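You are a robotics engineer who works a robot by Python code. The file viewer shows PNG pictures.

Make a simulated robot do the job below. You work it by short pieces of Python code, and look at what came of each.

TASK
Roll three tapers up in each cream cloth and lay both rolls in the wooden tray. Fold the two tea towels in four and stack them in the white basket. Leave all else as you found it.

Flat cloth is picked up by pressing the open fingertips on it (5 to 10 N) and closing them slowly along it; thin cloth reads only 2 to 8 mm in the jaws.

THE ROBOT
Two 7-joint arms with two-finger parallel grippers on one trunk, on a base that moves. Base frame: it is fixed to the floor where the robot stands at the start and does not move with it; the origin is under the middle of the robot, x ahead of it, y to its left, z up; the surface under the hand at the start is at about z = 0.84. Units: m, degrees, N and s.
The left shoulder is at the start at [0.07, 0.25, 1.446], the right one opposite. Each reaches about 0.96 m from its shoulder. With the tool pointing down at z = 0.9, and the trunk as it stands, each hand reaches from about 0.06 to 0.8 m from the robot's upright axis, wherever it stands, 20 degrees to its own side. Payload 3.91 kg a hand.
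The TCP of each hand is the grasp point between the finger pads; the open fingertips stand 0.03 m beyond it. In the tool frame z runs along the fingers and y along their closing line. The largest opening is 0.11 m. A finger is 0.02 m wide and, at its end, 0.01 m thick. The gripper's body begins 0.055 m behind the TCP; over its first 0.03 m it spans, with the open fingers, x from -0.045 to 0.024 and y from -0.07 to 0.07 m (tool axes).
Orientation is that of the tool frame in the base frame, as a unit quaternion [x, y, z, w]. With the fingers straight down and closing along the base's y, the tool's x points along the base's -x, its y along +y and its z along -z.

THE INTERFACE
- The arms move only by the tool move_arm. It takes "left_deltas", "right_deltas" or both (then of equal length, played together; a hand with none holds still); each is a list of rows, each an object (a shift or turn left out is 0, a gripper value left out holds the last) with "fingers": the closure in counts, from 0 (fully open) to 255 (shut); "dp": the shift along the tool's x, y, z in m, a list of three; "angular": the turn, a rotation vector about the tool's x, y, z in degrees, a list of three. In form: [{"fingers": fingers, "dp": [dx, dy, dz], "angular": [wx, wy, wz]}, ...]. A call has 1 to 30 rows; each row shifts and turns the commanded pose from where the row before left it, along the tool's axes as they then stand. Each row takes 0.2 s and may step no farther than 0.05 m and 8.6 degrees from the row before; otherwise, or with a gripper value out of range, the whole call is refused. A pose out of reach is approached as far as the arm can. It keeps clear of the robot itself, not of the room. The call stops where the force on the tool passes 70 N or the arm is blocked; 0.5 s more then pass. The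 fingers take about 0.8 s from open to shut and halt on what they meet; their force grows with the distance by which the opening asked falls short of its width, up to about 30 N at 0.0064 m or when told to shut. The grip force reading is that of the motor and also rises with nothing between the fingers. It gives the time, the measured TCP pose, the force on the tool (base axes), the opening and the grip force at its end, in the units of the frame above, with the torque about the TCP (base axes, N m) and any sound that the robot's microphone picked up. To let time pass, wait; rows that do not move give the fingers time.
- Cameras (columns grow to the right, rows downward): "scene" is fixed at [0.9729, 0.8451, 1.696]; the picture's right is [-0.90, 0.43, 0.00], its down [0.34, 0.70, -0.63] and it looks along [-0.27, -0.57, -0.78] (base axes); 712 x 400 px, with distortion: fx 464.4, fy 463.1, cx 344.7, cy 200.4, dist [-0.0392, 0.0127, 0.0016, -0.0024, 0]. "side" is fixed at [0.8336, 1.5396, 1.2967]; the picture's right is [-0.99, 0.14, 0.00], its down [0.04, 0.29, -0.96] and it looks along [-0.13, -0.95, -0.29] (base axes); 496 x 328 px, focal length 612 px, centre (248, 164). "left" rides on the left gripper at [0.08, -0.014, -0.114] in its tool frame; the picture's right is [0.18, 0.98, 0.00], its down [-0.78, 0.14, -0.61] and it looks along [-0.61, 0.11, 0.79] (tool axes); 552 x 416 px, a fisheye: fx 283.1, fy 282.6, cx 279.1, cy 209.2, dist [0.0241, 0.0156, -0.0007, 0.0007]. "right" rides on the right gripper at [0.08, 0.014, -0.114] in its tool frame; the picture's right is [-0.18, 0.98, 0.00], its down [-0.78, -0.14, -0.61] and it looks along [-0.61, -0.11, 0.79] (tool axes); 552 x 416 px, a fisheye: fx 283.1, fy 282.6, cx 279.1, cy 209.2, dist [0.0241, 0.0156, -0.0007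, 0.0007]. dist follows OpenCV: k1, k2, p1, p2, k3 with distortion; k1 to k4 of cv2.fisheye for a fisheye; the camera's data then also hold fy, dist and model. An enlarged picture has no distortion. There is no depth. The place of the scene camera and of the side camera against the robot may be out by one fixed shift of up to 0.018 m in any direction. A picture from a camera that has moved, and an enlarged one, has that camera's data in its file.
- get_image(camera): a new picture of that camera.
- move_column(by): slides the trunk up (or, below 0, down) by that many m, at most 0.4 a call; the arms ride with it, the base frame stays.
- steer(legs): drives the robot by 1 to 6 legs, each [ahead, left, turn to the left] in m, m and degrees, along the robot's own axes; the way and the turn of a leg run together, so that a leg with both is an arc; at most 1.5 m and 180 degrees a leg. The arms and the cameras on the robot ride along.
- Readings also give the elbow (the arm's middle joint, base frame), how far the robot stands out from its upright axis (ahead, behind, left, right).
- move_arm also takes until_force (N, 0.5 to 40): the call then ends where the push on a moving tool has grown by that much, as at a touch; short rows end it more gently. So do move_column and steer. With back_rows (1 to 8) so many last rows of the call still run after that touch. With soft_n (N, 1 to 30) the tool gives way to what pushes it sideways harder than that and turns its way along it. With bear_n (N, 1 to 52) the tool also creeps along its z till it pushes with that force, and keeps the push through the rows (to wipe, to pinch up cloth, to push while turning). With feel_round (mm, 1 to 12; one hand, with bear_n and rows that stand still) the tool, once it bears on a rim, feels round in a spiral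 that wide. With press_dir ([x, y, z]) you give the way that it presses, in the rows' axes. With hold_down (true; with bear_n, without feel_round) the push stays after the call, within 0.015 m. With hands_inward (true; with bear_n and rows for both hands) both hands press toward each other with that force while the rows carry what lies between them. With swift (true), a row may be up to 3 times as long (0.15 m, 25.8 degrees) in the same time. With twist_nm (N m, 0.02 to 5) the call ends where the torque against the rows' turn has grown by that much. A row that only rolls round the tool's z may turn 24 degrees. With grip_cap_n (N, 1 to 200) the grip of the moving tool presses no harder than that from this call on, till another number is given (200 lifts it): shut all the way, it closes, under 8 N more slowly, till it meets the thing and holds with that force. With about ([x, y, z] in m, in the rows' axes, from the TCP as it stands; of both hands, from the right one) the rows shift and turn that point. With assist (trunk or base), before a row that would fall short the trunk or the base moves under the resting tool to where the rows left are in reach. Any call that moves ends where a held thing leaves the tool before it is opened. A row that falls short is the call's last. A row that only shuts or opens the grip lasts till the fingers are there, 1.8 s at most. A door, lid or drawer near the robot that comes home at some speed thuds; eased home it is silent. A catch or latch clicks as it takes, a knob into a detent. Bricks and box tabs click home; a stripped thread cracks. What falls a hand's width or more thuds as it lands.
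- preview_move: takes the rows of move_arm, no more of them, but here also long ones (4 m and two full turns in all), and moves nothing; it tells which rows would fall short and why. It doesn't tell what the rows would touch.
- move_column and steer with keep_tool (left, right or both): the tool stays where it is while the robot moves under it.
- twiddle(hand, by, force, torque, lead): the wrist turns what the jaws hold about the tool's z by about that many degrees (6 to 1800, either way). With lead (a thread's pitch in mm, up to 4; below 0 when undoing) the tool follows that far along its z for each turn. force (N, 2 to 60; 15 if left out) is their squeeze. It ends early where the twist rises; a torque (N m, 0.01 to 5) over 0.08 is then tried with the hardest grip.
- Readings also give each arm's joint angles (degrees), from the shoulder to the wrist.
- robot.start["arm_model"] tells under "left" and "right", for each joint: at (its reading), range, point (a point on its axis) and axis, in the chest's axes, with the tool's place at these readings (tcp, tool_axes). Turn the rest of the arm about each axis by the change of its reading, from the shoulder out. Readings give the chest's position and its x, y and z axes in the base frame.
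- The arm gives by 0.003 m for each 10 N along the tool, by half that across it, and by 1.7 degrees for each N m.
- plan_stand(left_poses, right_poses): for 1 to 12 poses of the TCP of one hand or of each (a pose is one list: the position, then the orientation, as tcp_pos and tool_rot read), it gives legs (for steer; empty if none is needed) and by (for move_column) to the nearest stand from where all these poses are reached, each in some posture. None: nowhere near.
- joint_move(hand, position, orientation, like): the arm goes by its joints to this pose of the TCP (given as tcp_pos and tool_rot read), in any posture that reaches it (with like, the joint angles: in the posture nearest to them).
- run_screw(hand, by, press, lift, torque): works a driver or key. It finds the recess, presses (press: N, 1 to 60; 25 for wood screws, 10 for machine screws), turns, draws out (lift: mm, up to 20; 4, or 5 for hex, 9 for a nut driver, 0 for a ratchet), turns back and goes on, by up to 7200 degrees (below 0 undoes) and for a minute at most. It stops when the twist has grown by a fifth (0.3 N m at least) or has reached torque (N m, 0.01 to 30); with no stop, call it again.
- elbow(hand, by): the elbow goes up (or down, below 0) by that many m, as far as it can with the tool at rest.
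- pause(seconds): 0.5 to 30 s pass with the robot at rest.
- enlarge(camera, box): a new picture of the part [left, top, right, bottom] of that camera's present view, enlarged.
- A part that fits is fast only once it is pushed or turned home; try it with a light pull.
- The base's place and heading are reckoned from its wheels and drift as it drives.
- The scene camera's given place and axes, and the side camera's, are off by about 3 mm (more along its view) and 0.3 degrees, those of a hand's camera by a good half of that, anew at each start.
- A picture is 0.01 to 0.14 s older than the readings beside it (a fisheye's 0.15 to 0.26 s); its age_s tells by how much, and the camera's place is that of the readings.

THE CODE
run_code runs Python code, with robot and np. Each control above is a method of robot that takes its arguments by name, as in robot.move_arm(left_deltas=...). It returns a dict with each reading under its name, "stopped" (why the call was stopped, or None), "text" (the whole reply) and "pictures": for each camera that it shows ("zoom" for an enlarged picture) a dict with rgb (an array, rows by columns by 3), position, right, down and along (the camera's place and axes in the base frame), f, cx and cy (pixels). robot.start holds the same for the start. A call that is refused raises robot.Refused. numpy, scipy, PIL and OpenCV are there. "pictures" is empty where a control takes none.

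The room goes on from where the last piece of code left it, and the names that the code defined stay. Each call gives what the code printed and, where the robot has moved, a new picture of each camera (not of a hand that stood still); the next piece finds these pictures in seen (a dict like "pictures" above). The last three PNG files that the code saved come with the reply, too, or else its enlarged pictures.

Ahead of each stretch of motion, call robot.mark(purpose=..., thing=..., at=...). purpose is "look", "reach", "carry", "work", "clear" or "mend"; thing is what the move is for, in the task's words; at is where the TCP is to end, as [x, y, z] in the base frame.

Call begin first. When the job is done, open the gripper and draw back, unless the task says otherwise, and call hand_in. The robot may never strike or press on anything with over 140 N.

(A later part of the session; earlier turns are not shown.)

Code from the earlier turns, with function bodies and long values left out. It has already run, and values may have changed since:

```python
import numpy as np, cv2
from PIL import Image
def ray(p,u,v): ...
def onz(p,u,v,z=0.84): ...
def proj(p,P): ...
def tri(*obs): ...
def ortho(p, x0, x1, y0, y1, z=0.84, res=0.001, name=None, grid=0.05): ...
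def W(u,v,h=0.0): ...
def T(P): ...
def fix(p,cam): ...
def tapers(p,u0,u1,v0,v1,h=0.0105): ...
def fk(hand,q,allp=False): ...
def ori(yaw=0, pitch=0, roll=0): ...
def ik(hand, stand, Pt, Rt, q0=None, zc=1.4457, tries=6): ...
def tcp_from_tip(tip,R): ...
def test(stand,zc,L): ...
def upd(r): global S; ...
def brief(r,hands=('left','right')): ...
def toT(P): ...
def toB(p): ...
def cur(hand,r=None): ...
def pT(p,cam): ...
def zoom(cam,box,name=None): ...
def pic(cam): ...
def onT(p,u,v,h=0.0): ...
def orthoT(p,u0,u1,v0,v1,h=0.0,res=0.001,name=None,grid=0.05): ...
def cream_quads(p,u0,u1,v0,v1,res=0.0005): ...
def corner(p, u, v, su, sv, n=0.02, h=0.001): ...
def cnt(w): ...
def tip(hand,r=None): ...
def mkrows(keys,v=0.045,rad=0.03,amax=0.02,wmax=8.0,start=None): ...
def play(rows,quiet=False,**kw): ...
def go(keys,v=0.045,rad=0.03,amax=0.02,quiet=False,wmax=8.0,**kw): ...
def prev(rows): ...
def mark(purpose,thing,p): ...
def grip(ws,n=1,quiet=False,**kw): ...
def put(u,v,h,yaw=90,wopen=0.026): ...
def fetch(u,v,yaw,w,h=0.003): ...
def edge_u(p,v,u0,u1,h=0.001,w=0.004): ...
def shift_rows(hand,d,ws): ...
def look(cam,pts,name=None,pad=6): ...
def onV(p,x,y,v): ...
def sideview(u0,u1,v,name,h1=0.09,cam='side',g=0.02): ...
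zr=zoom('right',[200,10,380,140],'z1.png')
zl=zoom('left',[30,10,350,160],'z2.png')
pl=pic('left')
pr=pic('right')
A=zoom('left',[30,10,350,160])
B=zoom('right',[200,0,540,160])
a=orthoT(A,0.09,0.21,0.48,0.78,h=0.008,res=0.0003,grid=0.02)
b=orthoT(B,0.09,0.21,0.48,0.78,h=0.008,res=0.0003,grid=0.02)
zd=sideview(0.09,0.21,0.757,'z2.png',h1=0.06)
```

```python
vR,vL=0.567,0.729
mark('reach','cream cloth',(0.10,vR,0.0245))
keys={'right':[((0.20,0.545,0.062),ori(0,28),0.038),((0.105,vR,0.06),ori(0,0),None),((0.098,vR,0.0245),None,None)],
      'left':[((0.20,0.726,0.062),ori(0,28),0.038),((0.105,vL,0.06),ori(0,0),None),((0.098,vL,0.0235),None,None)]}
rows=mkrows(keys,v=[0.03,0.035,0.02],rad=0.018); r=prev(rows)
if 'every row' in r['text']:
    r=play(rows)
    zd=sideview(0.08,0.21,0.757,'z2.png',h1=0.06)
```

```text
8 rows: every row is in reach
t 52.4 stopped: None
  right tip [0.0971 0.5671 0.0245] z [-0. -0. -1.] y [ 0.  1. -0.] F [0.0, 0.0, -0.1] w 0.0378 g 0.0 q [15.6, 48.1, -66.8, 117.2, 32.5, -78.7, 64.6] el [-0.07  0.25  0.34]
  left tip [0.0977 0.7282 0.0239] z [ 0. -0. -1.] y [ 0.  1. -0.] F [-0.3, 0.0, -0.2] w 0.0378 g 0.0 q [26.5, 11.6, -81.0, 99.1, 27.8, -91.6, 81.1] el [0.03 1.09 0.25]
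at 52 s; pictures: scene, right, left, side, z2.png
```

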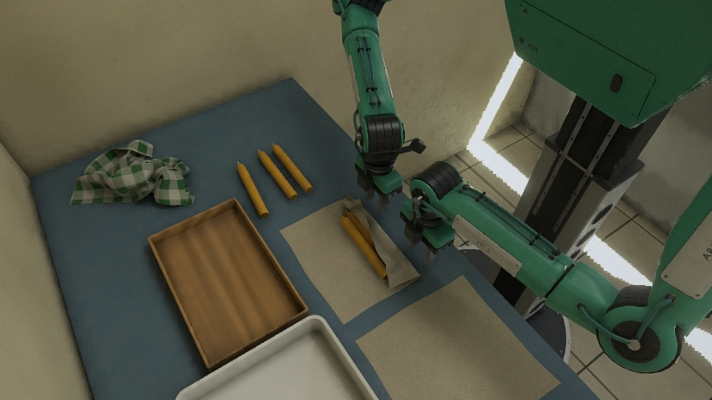

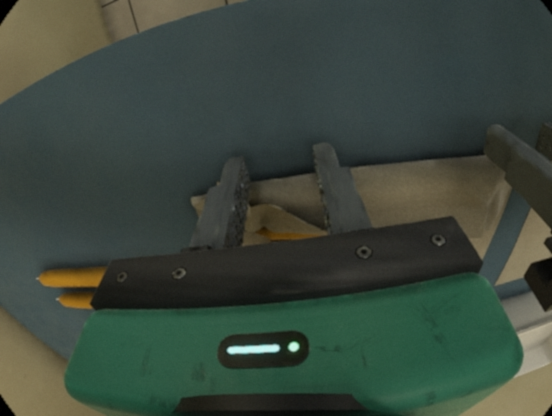

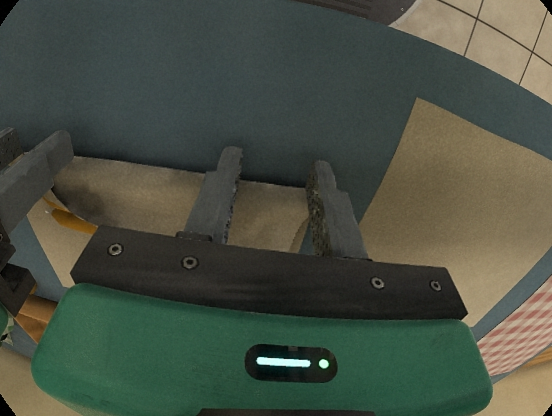

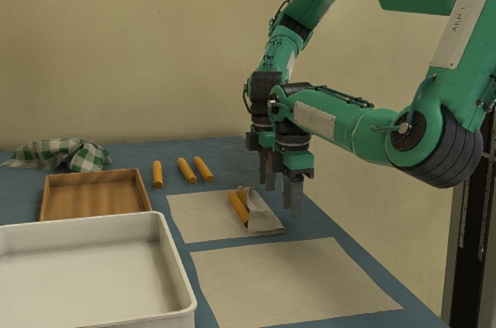

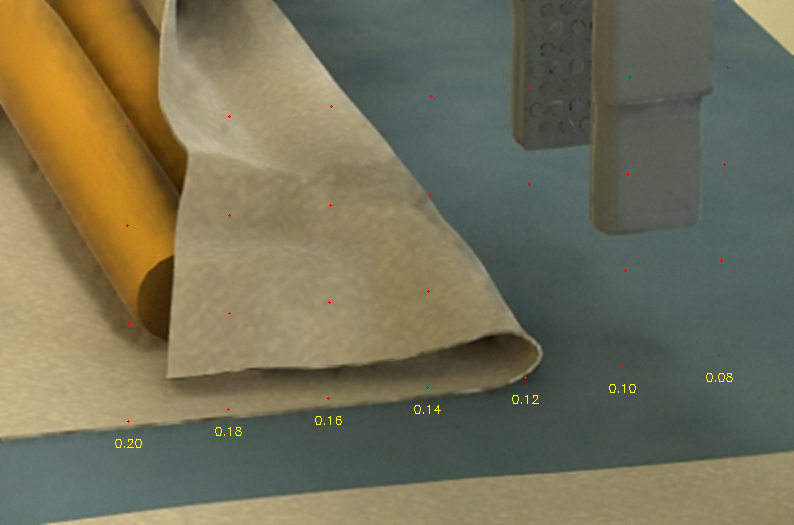

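```python
mark('work','cream cloth',(0.158,vR,0.0245))
r=go({'right':[((0.156,vR,0.0245),None,None)],'left':[((0.158,vL,0.0235),None,None)]},v=0.012)
def views(u0,u1,v0=0.48,v1=0.78,vs=0.757):
    sideview(u0,u1,vs,'z2.png',h1=0.07)
    z=look('scene',[(u0,v0,0),(u1,v0,0),(u0,v1,0),(u1,v1,0),(u0,v0,0.04)]); Image.fromarray(np.clip(z['rgb']*1.5,0,255).astype(np.uint8)).save('z3.png')
    return z
views(0.10,0.24); z=zoom('right',[150,100,400,260],'z1.png')
```

```text
t 54.1 stopped: None
  right tip [0.1563 0.5673 0.0245] z [-0. -0. -1.] y [ 0.  1. -0.] F [0.0, -0.1, -0.1] w 0.0378 g 0.0 q [21.4, 45.2, -65.6, 110.7, 37.8, -79.2, 60.1] el [-0.04  0.26  0.33]
  left tip [0.1575 0.7296 0.0236] z [-0. -0. -1.] y [ 0.  1. -0.] F [-0.2, 0.3, 0.2] w 0.0378 g 0.1 q [30.1, 10.4, -77.4, 92.9, 31.5, -89.8, 75.4] el [0.05 1.09 0.26]
at 54 s; pictures: scene, right, left, side, z2.png, z3.png, z1.png
```

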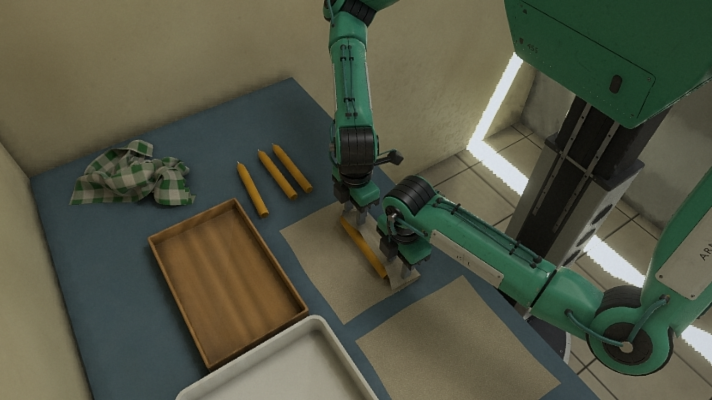

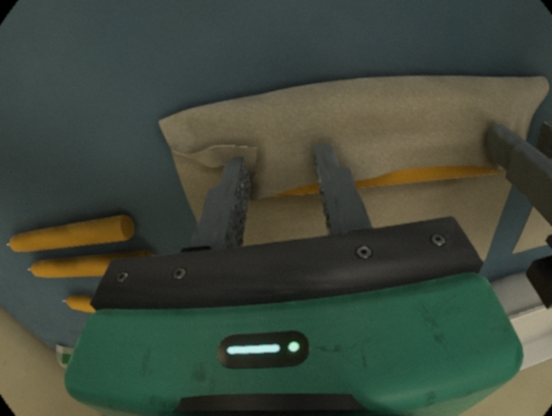

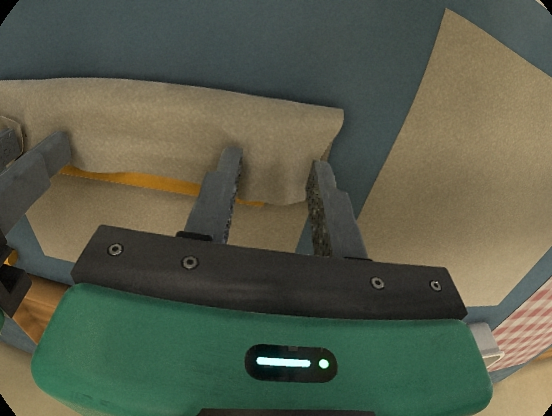

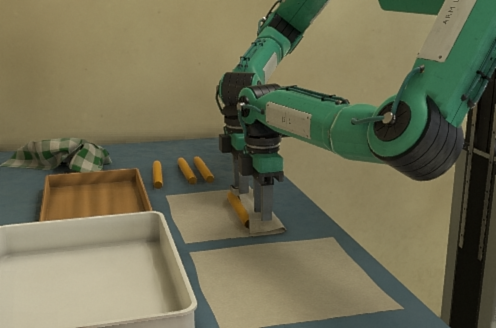

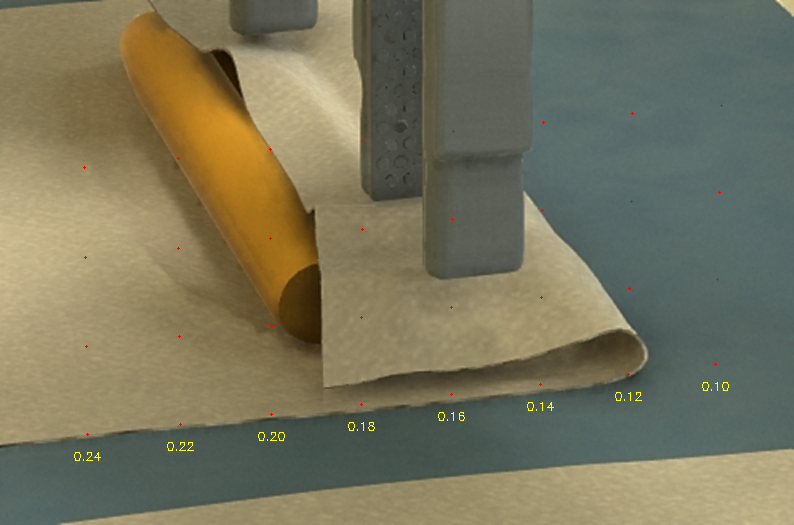

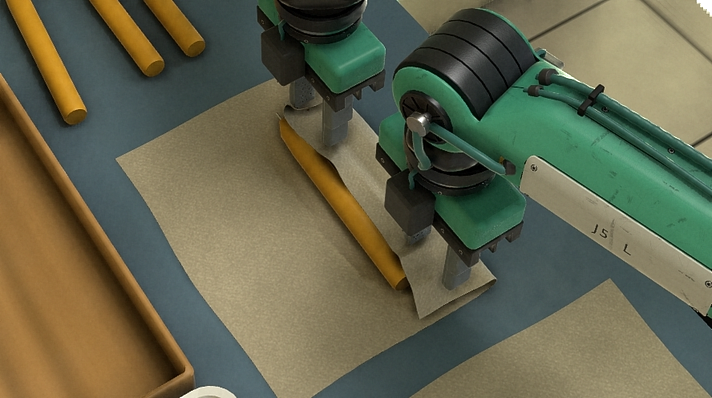

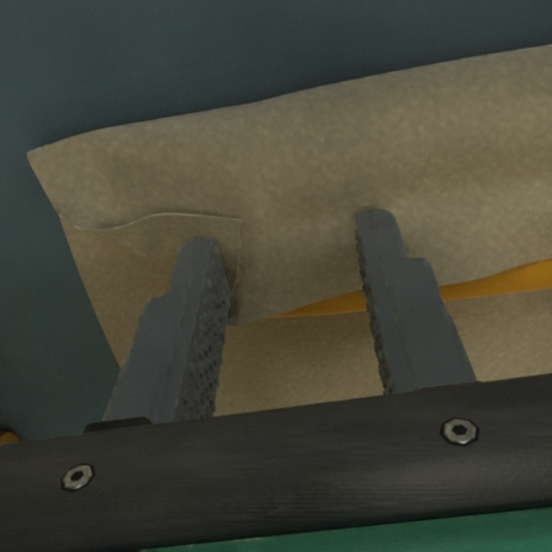

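```python
mark('work','cream cloth',(0.209,0.555,0.021))
rows={'right':shift_rows('right',(0.002,-0.012,-0.0015),[0.046,0.054,0.062]),'left':shift_rows('left',(0.002,0,-0.0015),[None]*3)}
play(rows,quiet=True)
r=play({'right':[{}]*3,'left':[{}]*3},bear_n=3)
rows={'right':shift_rows('right',(0.050,0,0),[None]*7),'left':shift_rows('left',(0.050,0,0),[None]*7)}
r=play(rows,bear_n=3)
views(0.12,0.26); z=zoom('right',[150,60,400,260],'z1.png')
```

```text
t 56.2 stopped: None
  right tip [0.1586 0.5553 0.0205] z [-0.  0. -1.] y [0. 1. 0.] F [0.2, -0.1, 0.2] w 0.062 g 0.0 q [21.1, 46.4, -65.1, 109.9, 38.7, -77.7, 58.6] el [-0.04  0.26  0.34]
  left tip [0.1604 0.7297 0.0192] z [ 0. -0. -1.] y [ 0.  1. -0.] F [-0.4, -0.2, 3.5] w 0.0378 g 0.0 q [30.1, 10.3, -77.3, 92.0, 31.4, -89.0, 74.9] el [0.05 1.09 0.26]
t 58.1 stopped: None
  right tip [0.2085 0.5551 0.0203] z [-0.01  0.   -1.  ] y [0. 1. 0.] F [-0.3, -0.6, 0.4] w 0.062 g 0.0 q [25.1, 43.2, -63.6, 103.4, 42.1, -78.3, 54.0] el [-0.02  0.27  0.33]
  left tip [0.21   0.7296 0.0195] z [-0. -0. -1.] y [ 0.  1. -0.] F [-1.2, 0.1, 2.3] w 0.0378 g 0.0 q [33.1, 8.7, -74.7, 85.7, 34.0, -87.4, 70.0] el [0.07 1.07 0.27]
at 58 s; pictures: scene, right, left, side, z2.png, z3.png, z1.png
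```

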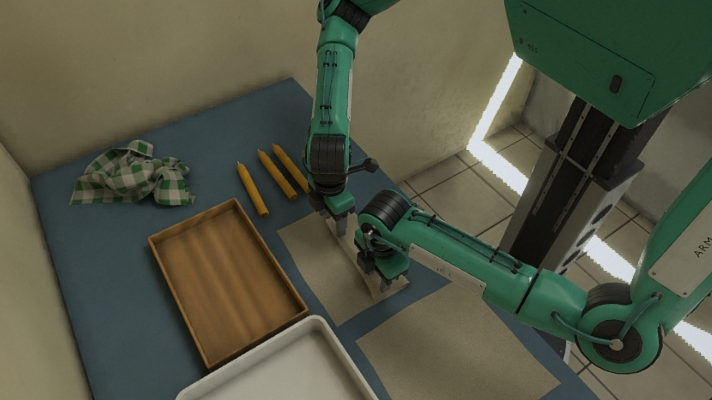

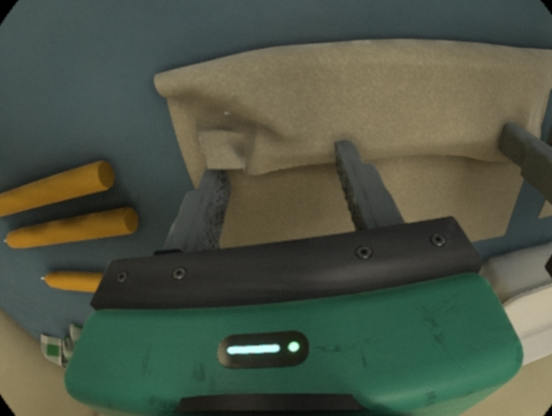

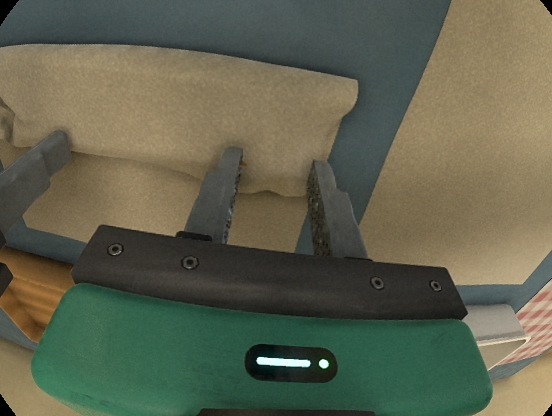

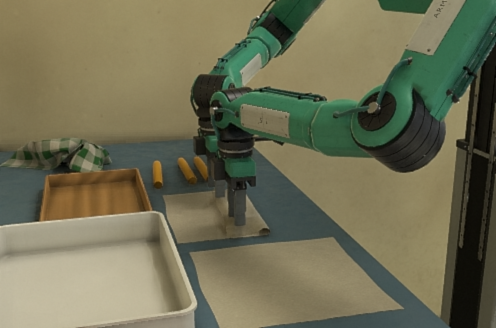

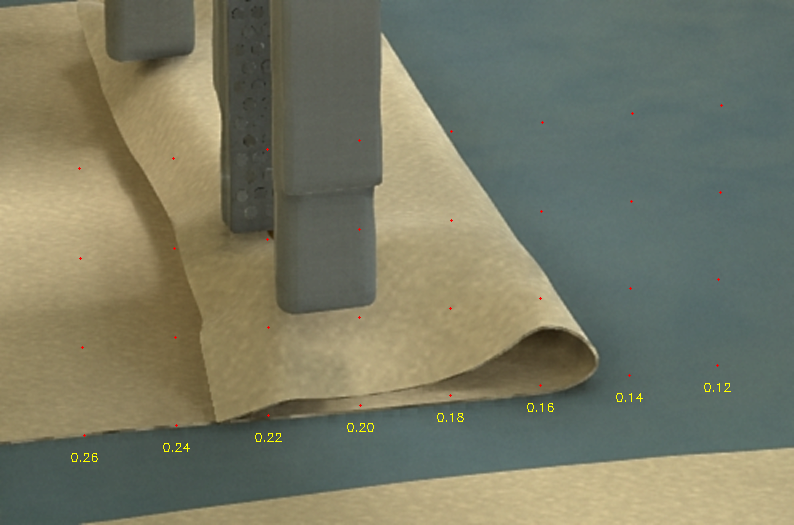

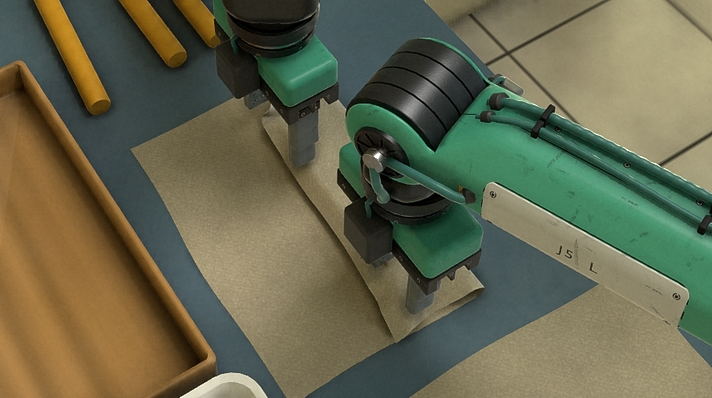

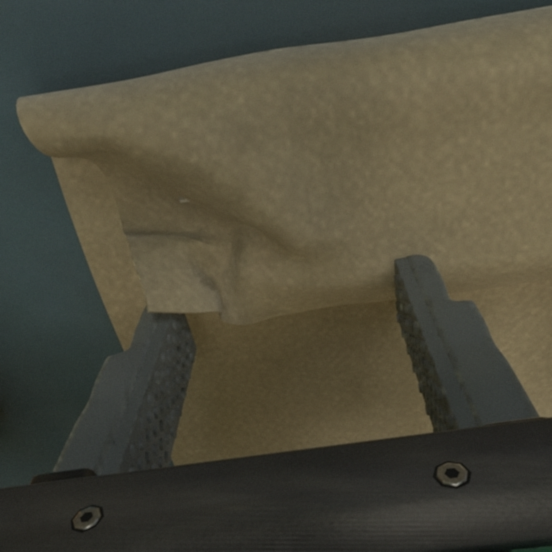

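```python
zs=look('scene',[(0.12,0.48,0),(0.34,0.48,0),(0.12,0.78,0),(0.34,0.78,0)])
print('far',[(v,edge_u(zs,v,0.30,0.345)) for v in(0.51,0.55,0.63,0.72,0.75)])
A=zoom('left',[0,30,370,260]); B=zoom('right',[140,30,552,260])
ims=[orthoT(p,0.13,0.27,0.48,0.78,h=0.01,res=0.0004,grid=0.02) for p in(A,B,zs)]
Image.fromarray(np.clip(np.vstack(ims)*1.5,0,255).astype(np.uint8)).save('o1.png')
z=look('side',[(0.14,0.77,0),(0.27,0.77,0),(0.14,0.5,0.03),(0.27,0.5,0.03)]); Image.fromarray(np.clip(cv2.resize(z['rgb'],None,fx=1.7,fy=1.7,interpolation=cv2.INTER_CUBIC)*1.4,0,255).astype(np.uint8)).save('z2.png')
print(A['position'],B['position'],zs['position'])
```

```text
far [(0.51, np.float64(0.3188)), (0.55, np.float64(0.3205)), (0.63, np.float64(0.328)), (0.72, np.float64(0.327)), (0.75, np.float64(0.3275))]
[0.13063163 0.71563516 0.1628    ] [0.13064561 0.56870847 0.1648    ] [0.52261685 1.08223486 0.8645    ]
at 58 s; pictures: o1.png, z2.png
```

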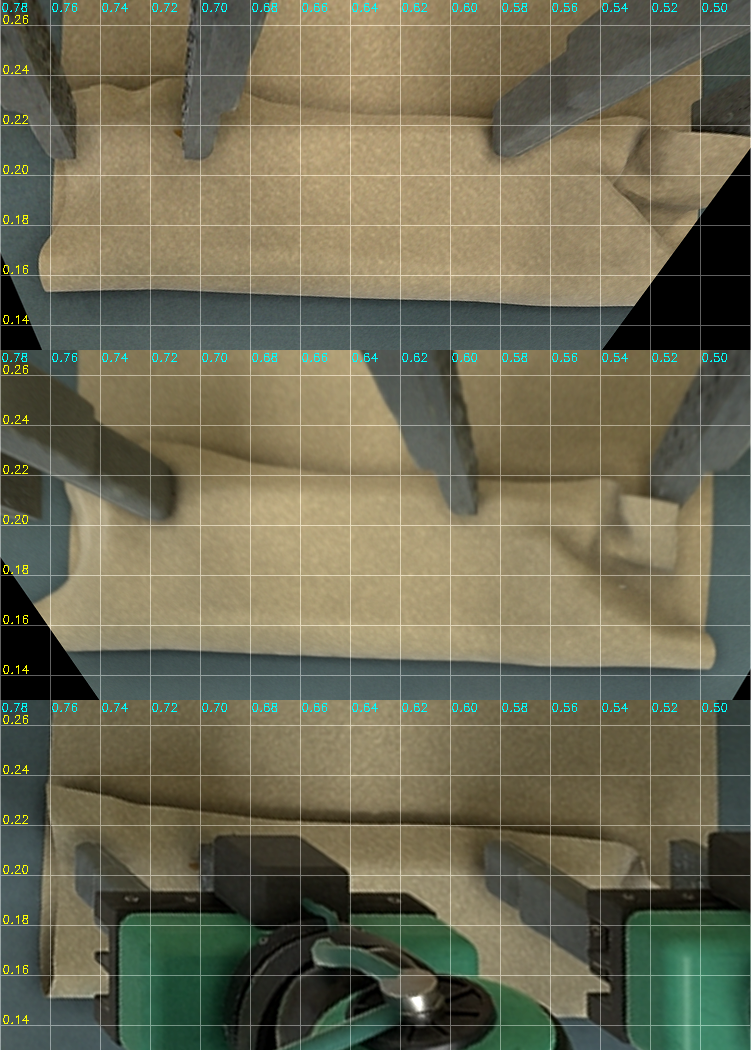

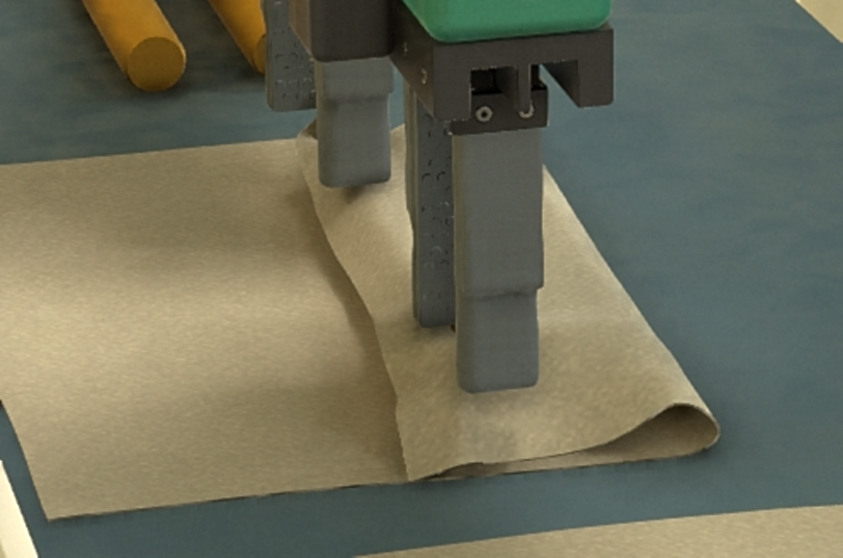

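```python
mark('work','cream cloth',(0.214,0.555,0.003))
PR=[(0.212,0.025),(0.238,0.024),(0.238,0.009),(0.226,0.0035),(0.215,0.003)]
PL=[(0.214,0.024),(0.249,0.023),(0.249,0.008),(0.234,0.0025),(0.221,0.002)]
r=go({'right':[((u,0.555,h),None,None) for u,h in PR],'left':[((u,0.7295,h),None,None) for u,h in PL]},v=[0.01,0.015,0.01,0.006,0.005],rad=0.006)
views(0.12,0.26)
A=zoom('left',[0,30,370,260]); B=zoom('right',[140,30,552,260])
ims=[orthoT(p,0.11,0.27,0.48,0.78,h=0.01,res=0.0004,grid=0.02) for p in(A,B)]
Image.fromarray(np.clip(np.vstack(ims)*1.5,0,255).astype(np.uint8)).save('o1.png')
```

```text
t 60.5 stopped: None
  right tip [0.2151 0.5552 0.0026] z [-0.  0. -1.] y [0. 1. 0.] F [0.6, 0.0, 0.3] w 0.062 g 0.1 q [24.7, 41.7, -63.5, 100.0, 41.3, -76.7, 52.6] el [-0.01  0.28  0.32]
  left tip [0.2212 0.7303 0.001 ] z [ 0. -0. -1.] y [ 0.  1. -0.] F [0.4, 0.2, 0.1] w 0.0378 g 0.1 q [32.7, 7.6, -74.1, 81.4, 33.4, -85.0, 67.8] el [0.07 1.07 0.27]
at 61 s; pictures: scene, right, left, side, z2.png, z3.png, o1.png
```

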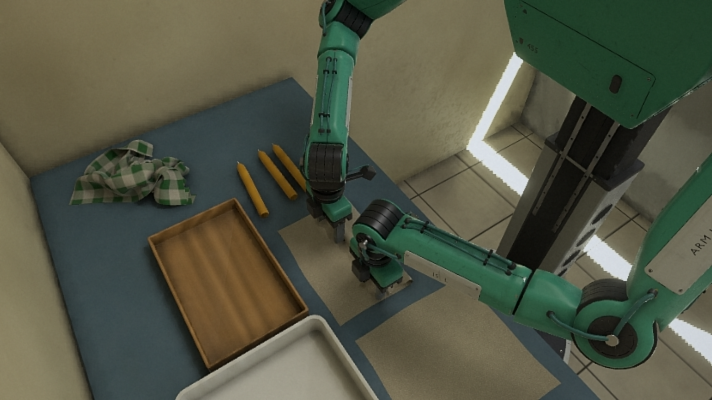

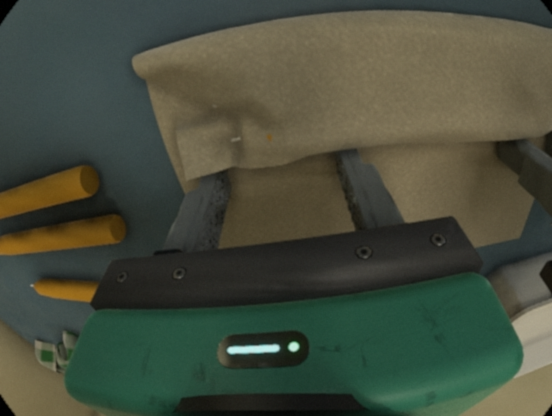

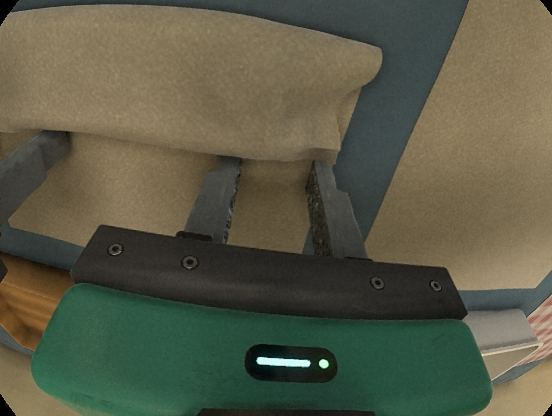

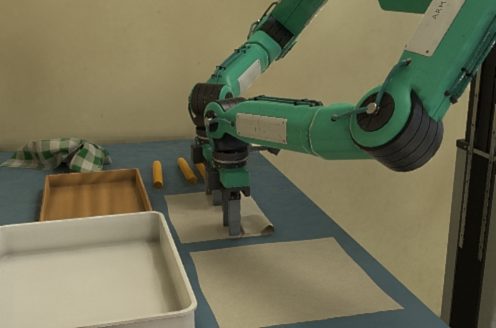

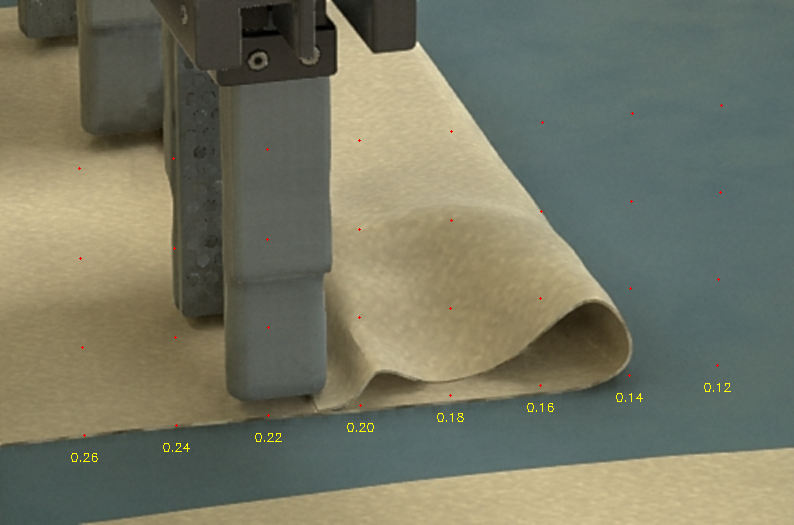

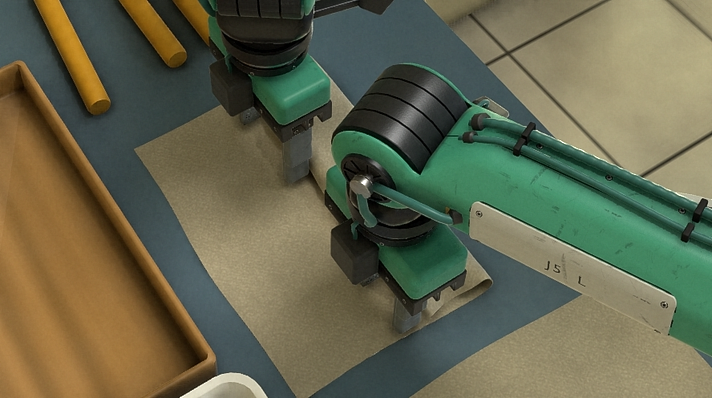

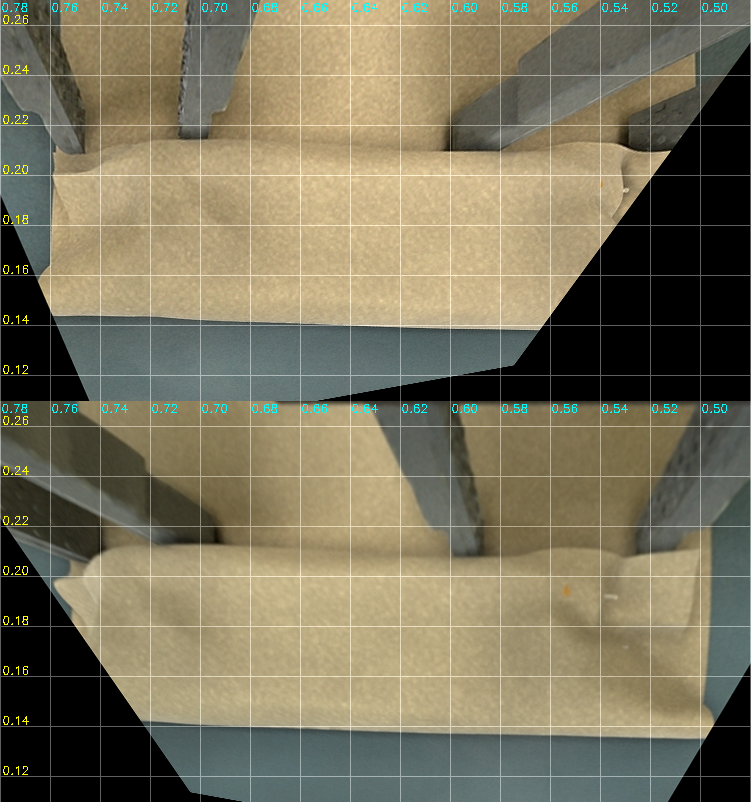

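```python
mark('work','cream cloth',(0.147,0.555,0.003))
r=go({'right':[((0.147,0.555,0.003),None,None)],'left':[((0.150,0.730,0.002),None,None)]},v=0.012)
def views2(u0,u1,v0=0.48,v1=0.78,vs=0.757,h=0.01):
    sideview(u0,u1,vs,'z2.png',h1=0.07)
    zs=look('scene',[(u0,v0,0),(u1+0.1,v0,0),(u0,v1,0),(u1+0.1,v1,0),(u0,v0,0.04)]); Image.fromarray(np.clip(zs['rgb']*1.5,0,255).astype(np.uint8)).save('z3.png')
    A=zoom('left',[0,10,370,260]); B=zoom('right',[140,10,552,260])
    ims=[orthoT(p,u0,u1,v0,v1,h=h,res=0.0004,grid=0.02) for p in(A,B)]
    Image.fromarray(np.clip(np.vstack(ims)*1.5,0,255).astype(np.uint8)).save('o1.png')
    return zs
zs=views2(0.05,0.19)
print('far',[(v,edge_u(zs,v,0.22,0.30)) for v in(0.51,0.55,0.63,0.72,0.75)])
```

```text
t 62.3 stopped: None
  right tip [0.1467 0.555  0.0033] z [-0.  0. -1.] y [0. 1. 0.] F [0.4, 0.1, -0.1] w 0.062 g 0.1 q [18.4, 45.8, -64.6, 108.8, 36.4, -76.1, 58.4] el [-0.05  0.26  0.33]
  left tip [0.1496 0.7289 0.003 ] z [ 0. -0. -1.] y [ 0.  1. -0.] F [0.3, 0.3, 0.1] w 0.0378 g 0.0 q [28.0, 10.0, -77.4, 90.8, 29.3, -87.7, 74.6] el [0.04 1.08 0.26]
far [(0.51, np.float64(0.2495)), (0.55, np.float64(0.2495)), (0.63, np.float64(0.2535)), (0.72, np.float64(0.2488)), (0.75, np.float64(0.2482))]
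at 62 s; pictures: scene, right, left, side, z2.png, z3.png, o1.png
```

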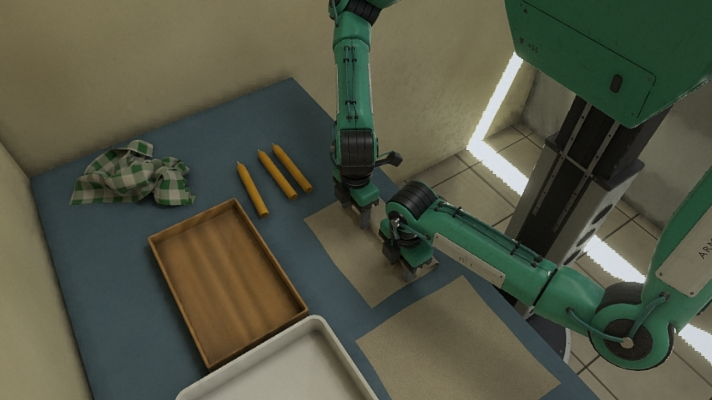

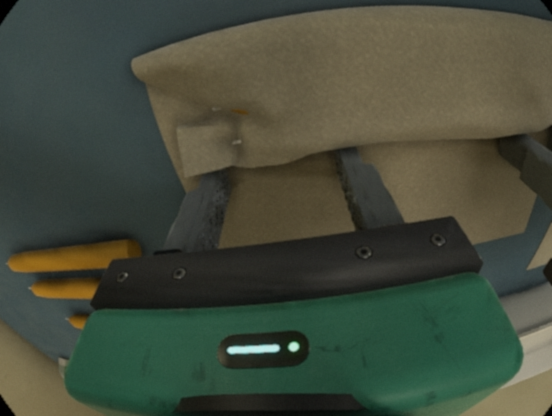

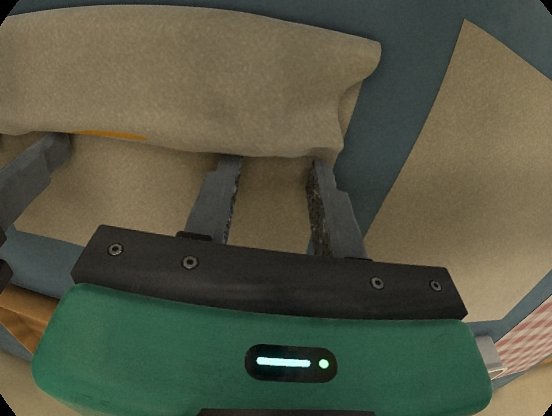

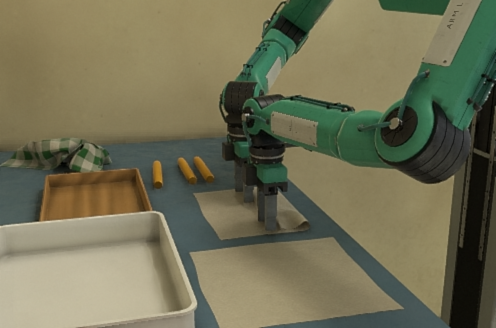

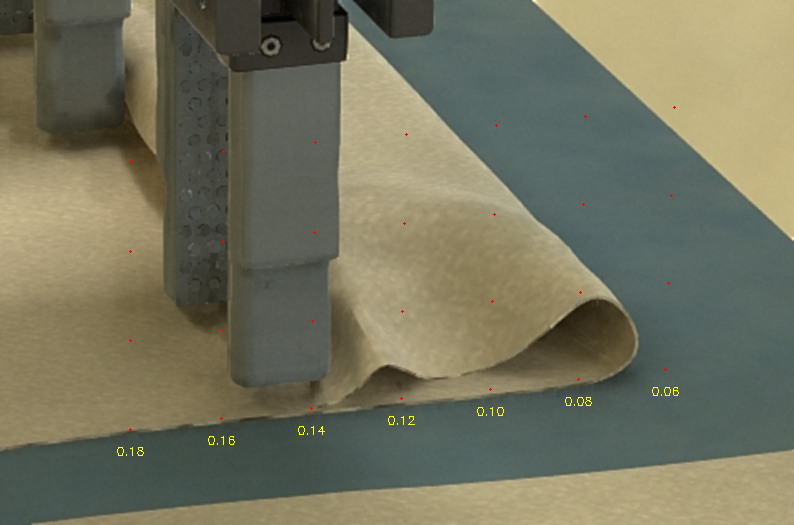

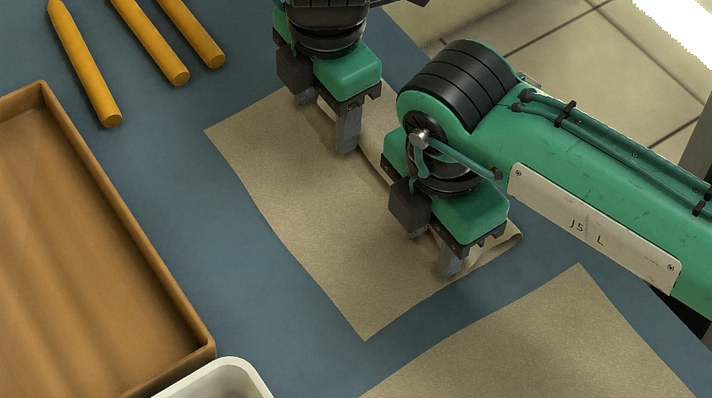

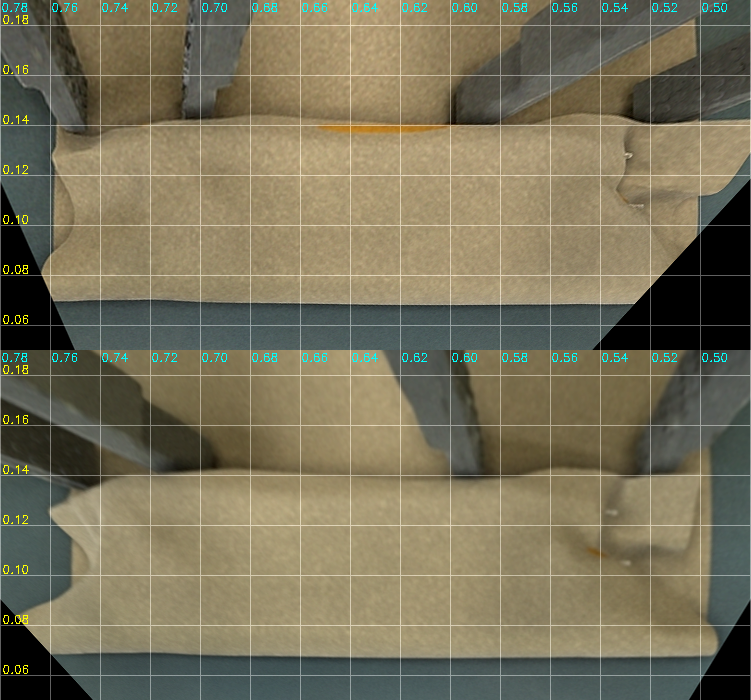

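```python
pts=[(0.11,0.58,0.02),(0.16,0.58,0),(0.11,0.68,0.02),(0.16,0.68,0)]
def bright(z,name,k=1.5): Image.fromarray(np.clip(z['rgb']*k,0,255).astype(np.uint8)).save(name)
bright(look('right',pts),'z1.png'); bright(look('left',pts),'z2.png',1.2); bright(look('scene',pts,pad=15),'z3.png',2)
```

```text
at 62 s; pictures: z1.png, z2.png, z3.png
```

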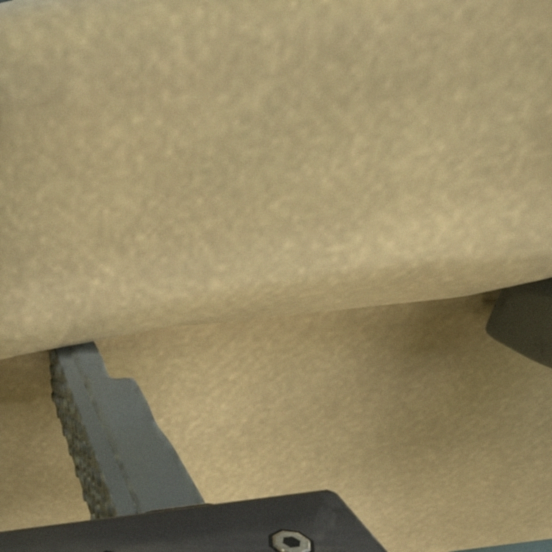

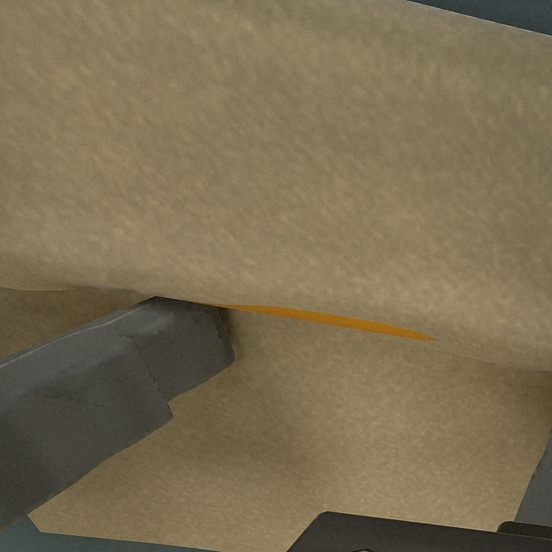

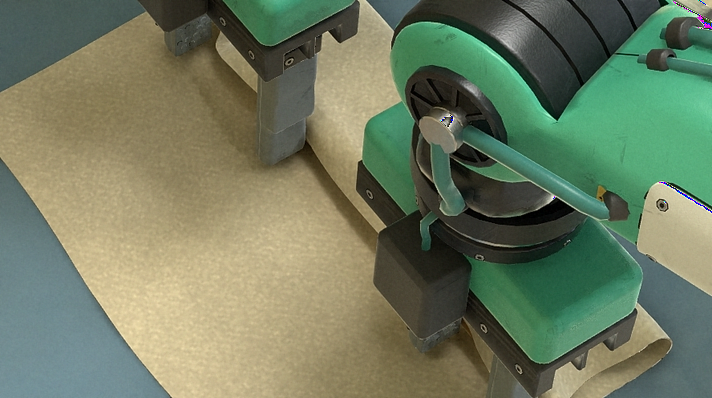

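```python
def bright(z,name,k=1.5): Image.fromarray(np.clip(z['rgb']*float(k),0,255).astype(np.uint8)).save(name)
vR,vL=0.555,0.727
mark('reach','cream cloth',(0.08,vR,0.021))
r=go({'right':[((0.152,vR,0.006),None,None),((0.152,vR,0.036),None,None),((0.080,vR,0.036),None,None),((0.080,vR,0.022),None,None)],
      'left':[((0.155,vL,0.006),None,None),((0.155,vL,0.035),None,None),((0.082,vL,0.035),None,None),((0.082,vL,0.021),None,None)]},v=[0.01,0.025,0.03,0.012],rad=0.01,quiet=True)
mark('work','cream cloth',(0.18,vR,0.021))
r=play({'right':[{}]*3,'left':[{}]*3},bear_n=4)
r=play({h:shift_rows(h,(0.056,0,0),[None]*7) for h in('right','left')},bear_n=4)
zs=views2(0.07,0.21)
print('far',[(v,edge_u(zs,v,0.22,0.31)) for v in(0.51,0.55,0.63,0.72,0.75)])
```

```text
t 65.0 stopped: None
  right tip [0.0803 0.5553 0.0199] z [-0.  0. -1.] y [0. 1. 0.] F [-0.2, -0.6, 5.8] w 0.062 g 0.0 q [13.4, 50.3, -66.8, 118.3, 31.6, -76.4, 64.8] el [-0.08  0.24  0.34]
  left tip [0.0817 0.7269 0.0193] z [ 0.   -0.01 -1.  ] y [ 0.    1.   -0.01] F [0.4, 0.3, 6.1] w 0.0376 g 0.0 q [24.0, 11.5, -80.7, 99.8, 25.3, -91.8, 81.1] el [0.01 1.09 0.24]
t 66.9 stopped: None
  right tip [0.1362 0.5553 0.0203] z [-0.01  0.   -1.  ] y [-0.  1.  0.] F [-1.1, -0.2, 2.8] w 0.062 g 0.2 q [18.3, 47.3, -64.6, 112.4, 36.9, -77.7, 59.8] el [-0.05  0.25  0.34]
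  left tip [0.1373 0.7271 0.0194] z [-0. -0. -1.] y [ 0.  1. -0.] F [-1.1, 0.1, 2.2] w 0.0378 g 0.0 q [27.5, 10.3, -77.2, 94.3, 29.0, -90.4, 75.9] el [0.04 1.09 0.25]
far [(0.51, np.float64(0.297)), (0.55, np.float64(0.2952)), (0.63, np.float64(0.297)), (0.72, np.float64(0.2895)), (0.75, np.float64(0.288))]
at 67 s; pictures: scene, right, left, side, z2.png, z3.png, o1.png
```

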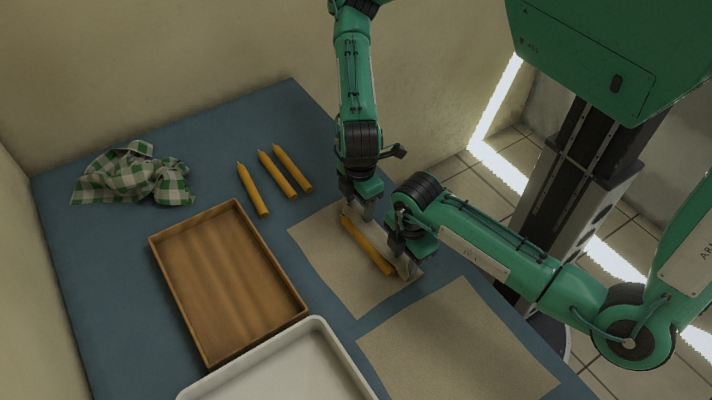

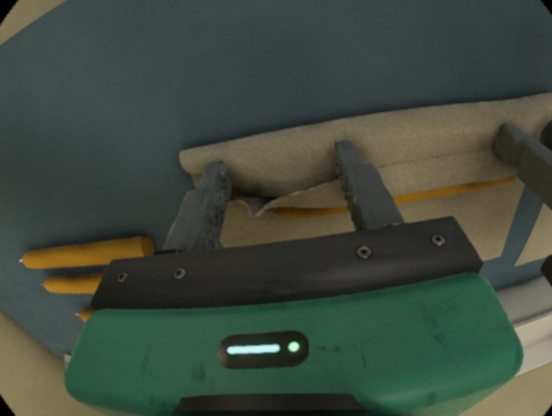

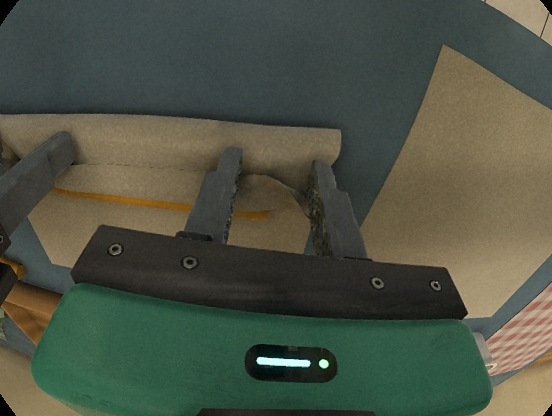

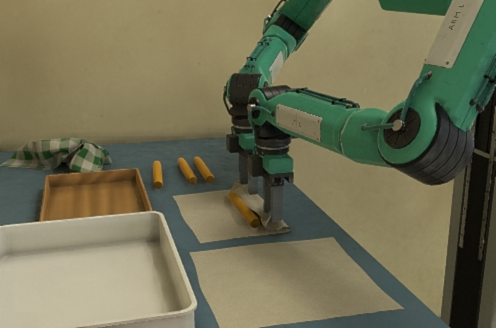

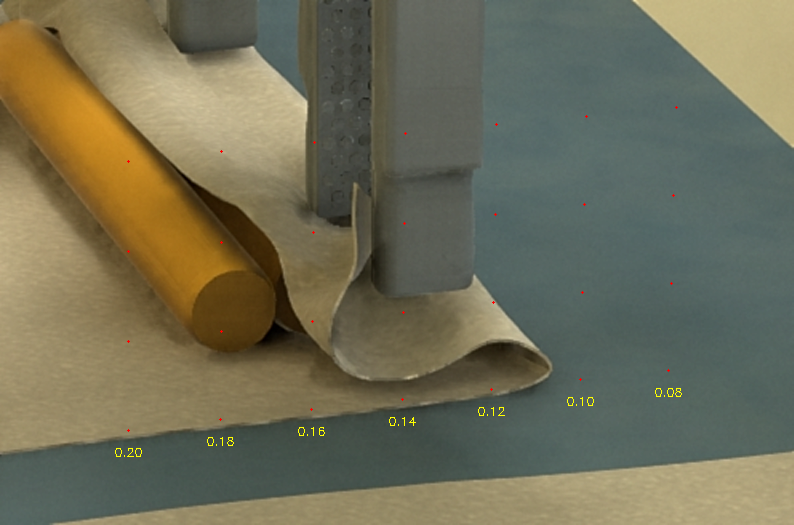

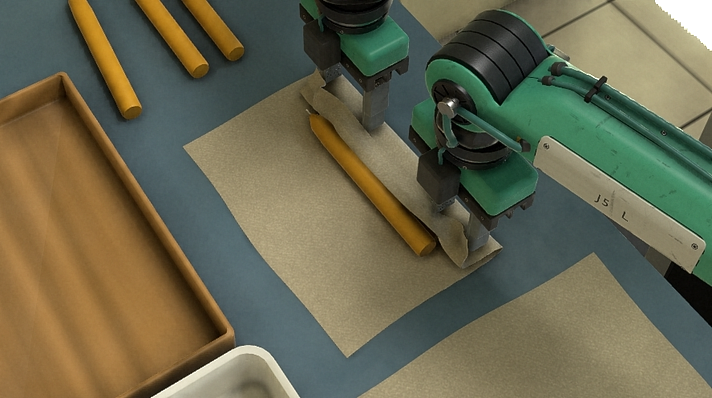

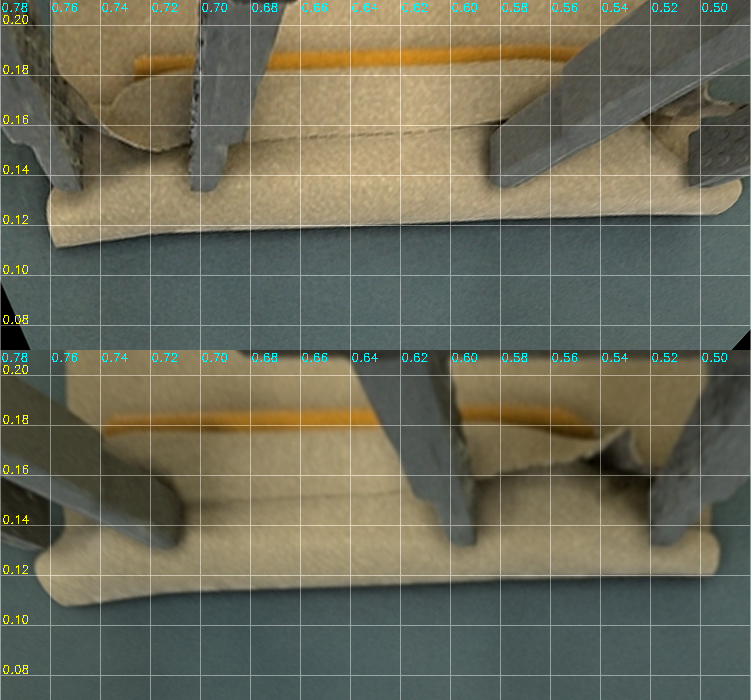

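```python
mark('mend','cream cloth',(0.19,vR,0.022))
r=go({'right':[((0.137,vR,0.0225),None,None),((0.19,vR,0.0225),None,None)],'left':[((0.138,vL,0.0216),None,None),((0.186,vL,0.0216),None,None)]},v=[0.003,0.012],rad=0)
zs=views2(0.10,0.24)
print('far',[(v,edge_u(zs,v,0.26,0.33)) for v in(0.51,0.55,0.63,0.72,0.75)])
```

```text
t 68.7 stopped: None
  right tip [0.1899 0.5552 0.0213] z [-0.  0. -1.] y [0. 1. 0.] F [0.0, 0.1, -0.1] w 0.062 g 0.0 q [22.7, 44.1, -62.9, 106.1, 40.5, -78.7, 55.2] el [-0.03  0.27  0.33]
  left tip [0.1864 0.727  0.0206] z [-0. -0. -1.] y [ 0.  1. -0.] F [0.0, 0.3, -0.1] w 0.0378 g 0.1 q [30.6, 8.9, -74.4, 88.7, 31.6, -89.1, 71.5] el [0.06 1.08 0.26]
far [(0.51, np.float64(0.296)), (0.55, np.float64(0.2952)), (0.63, np.float64(0.299)), (0.72, np.float64(0.294)), (0.75, np.float64(0.2932))]
at 69 s; pictures: scene, right, left, side, z2.png, z3.png, o1.png
```

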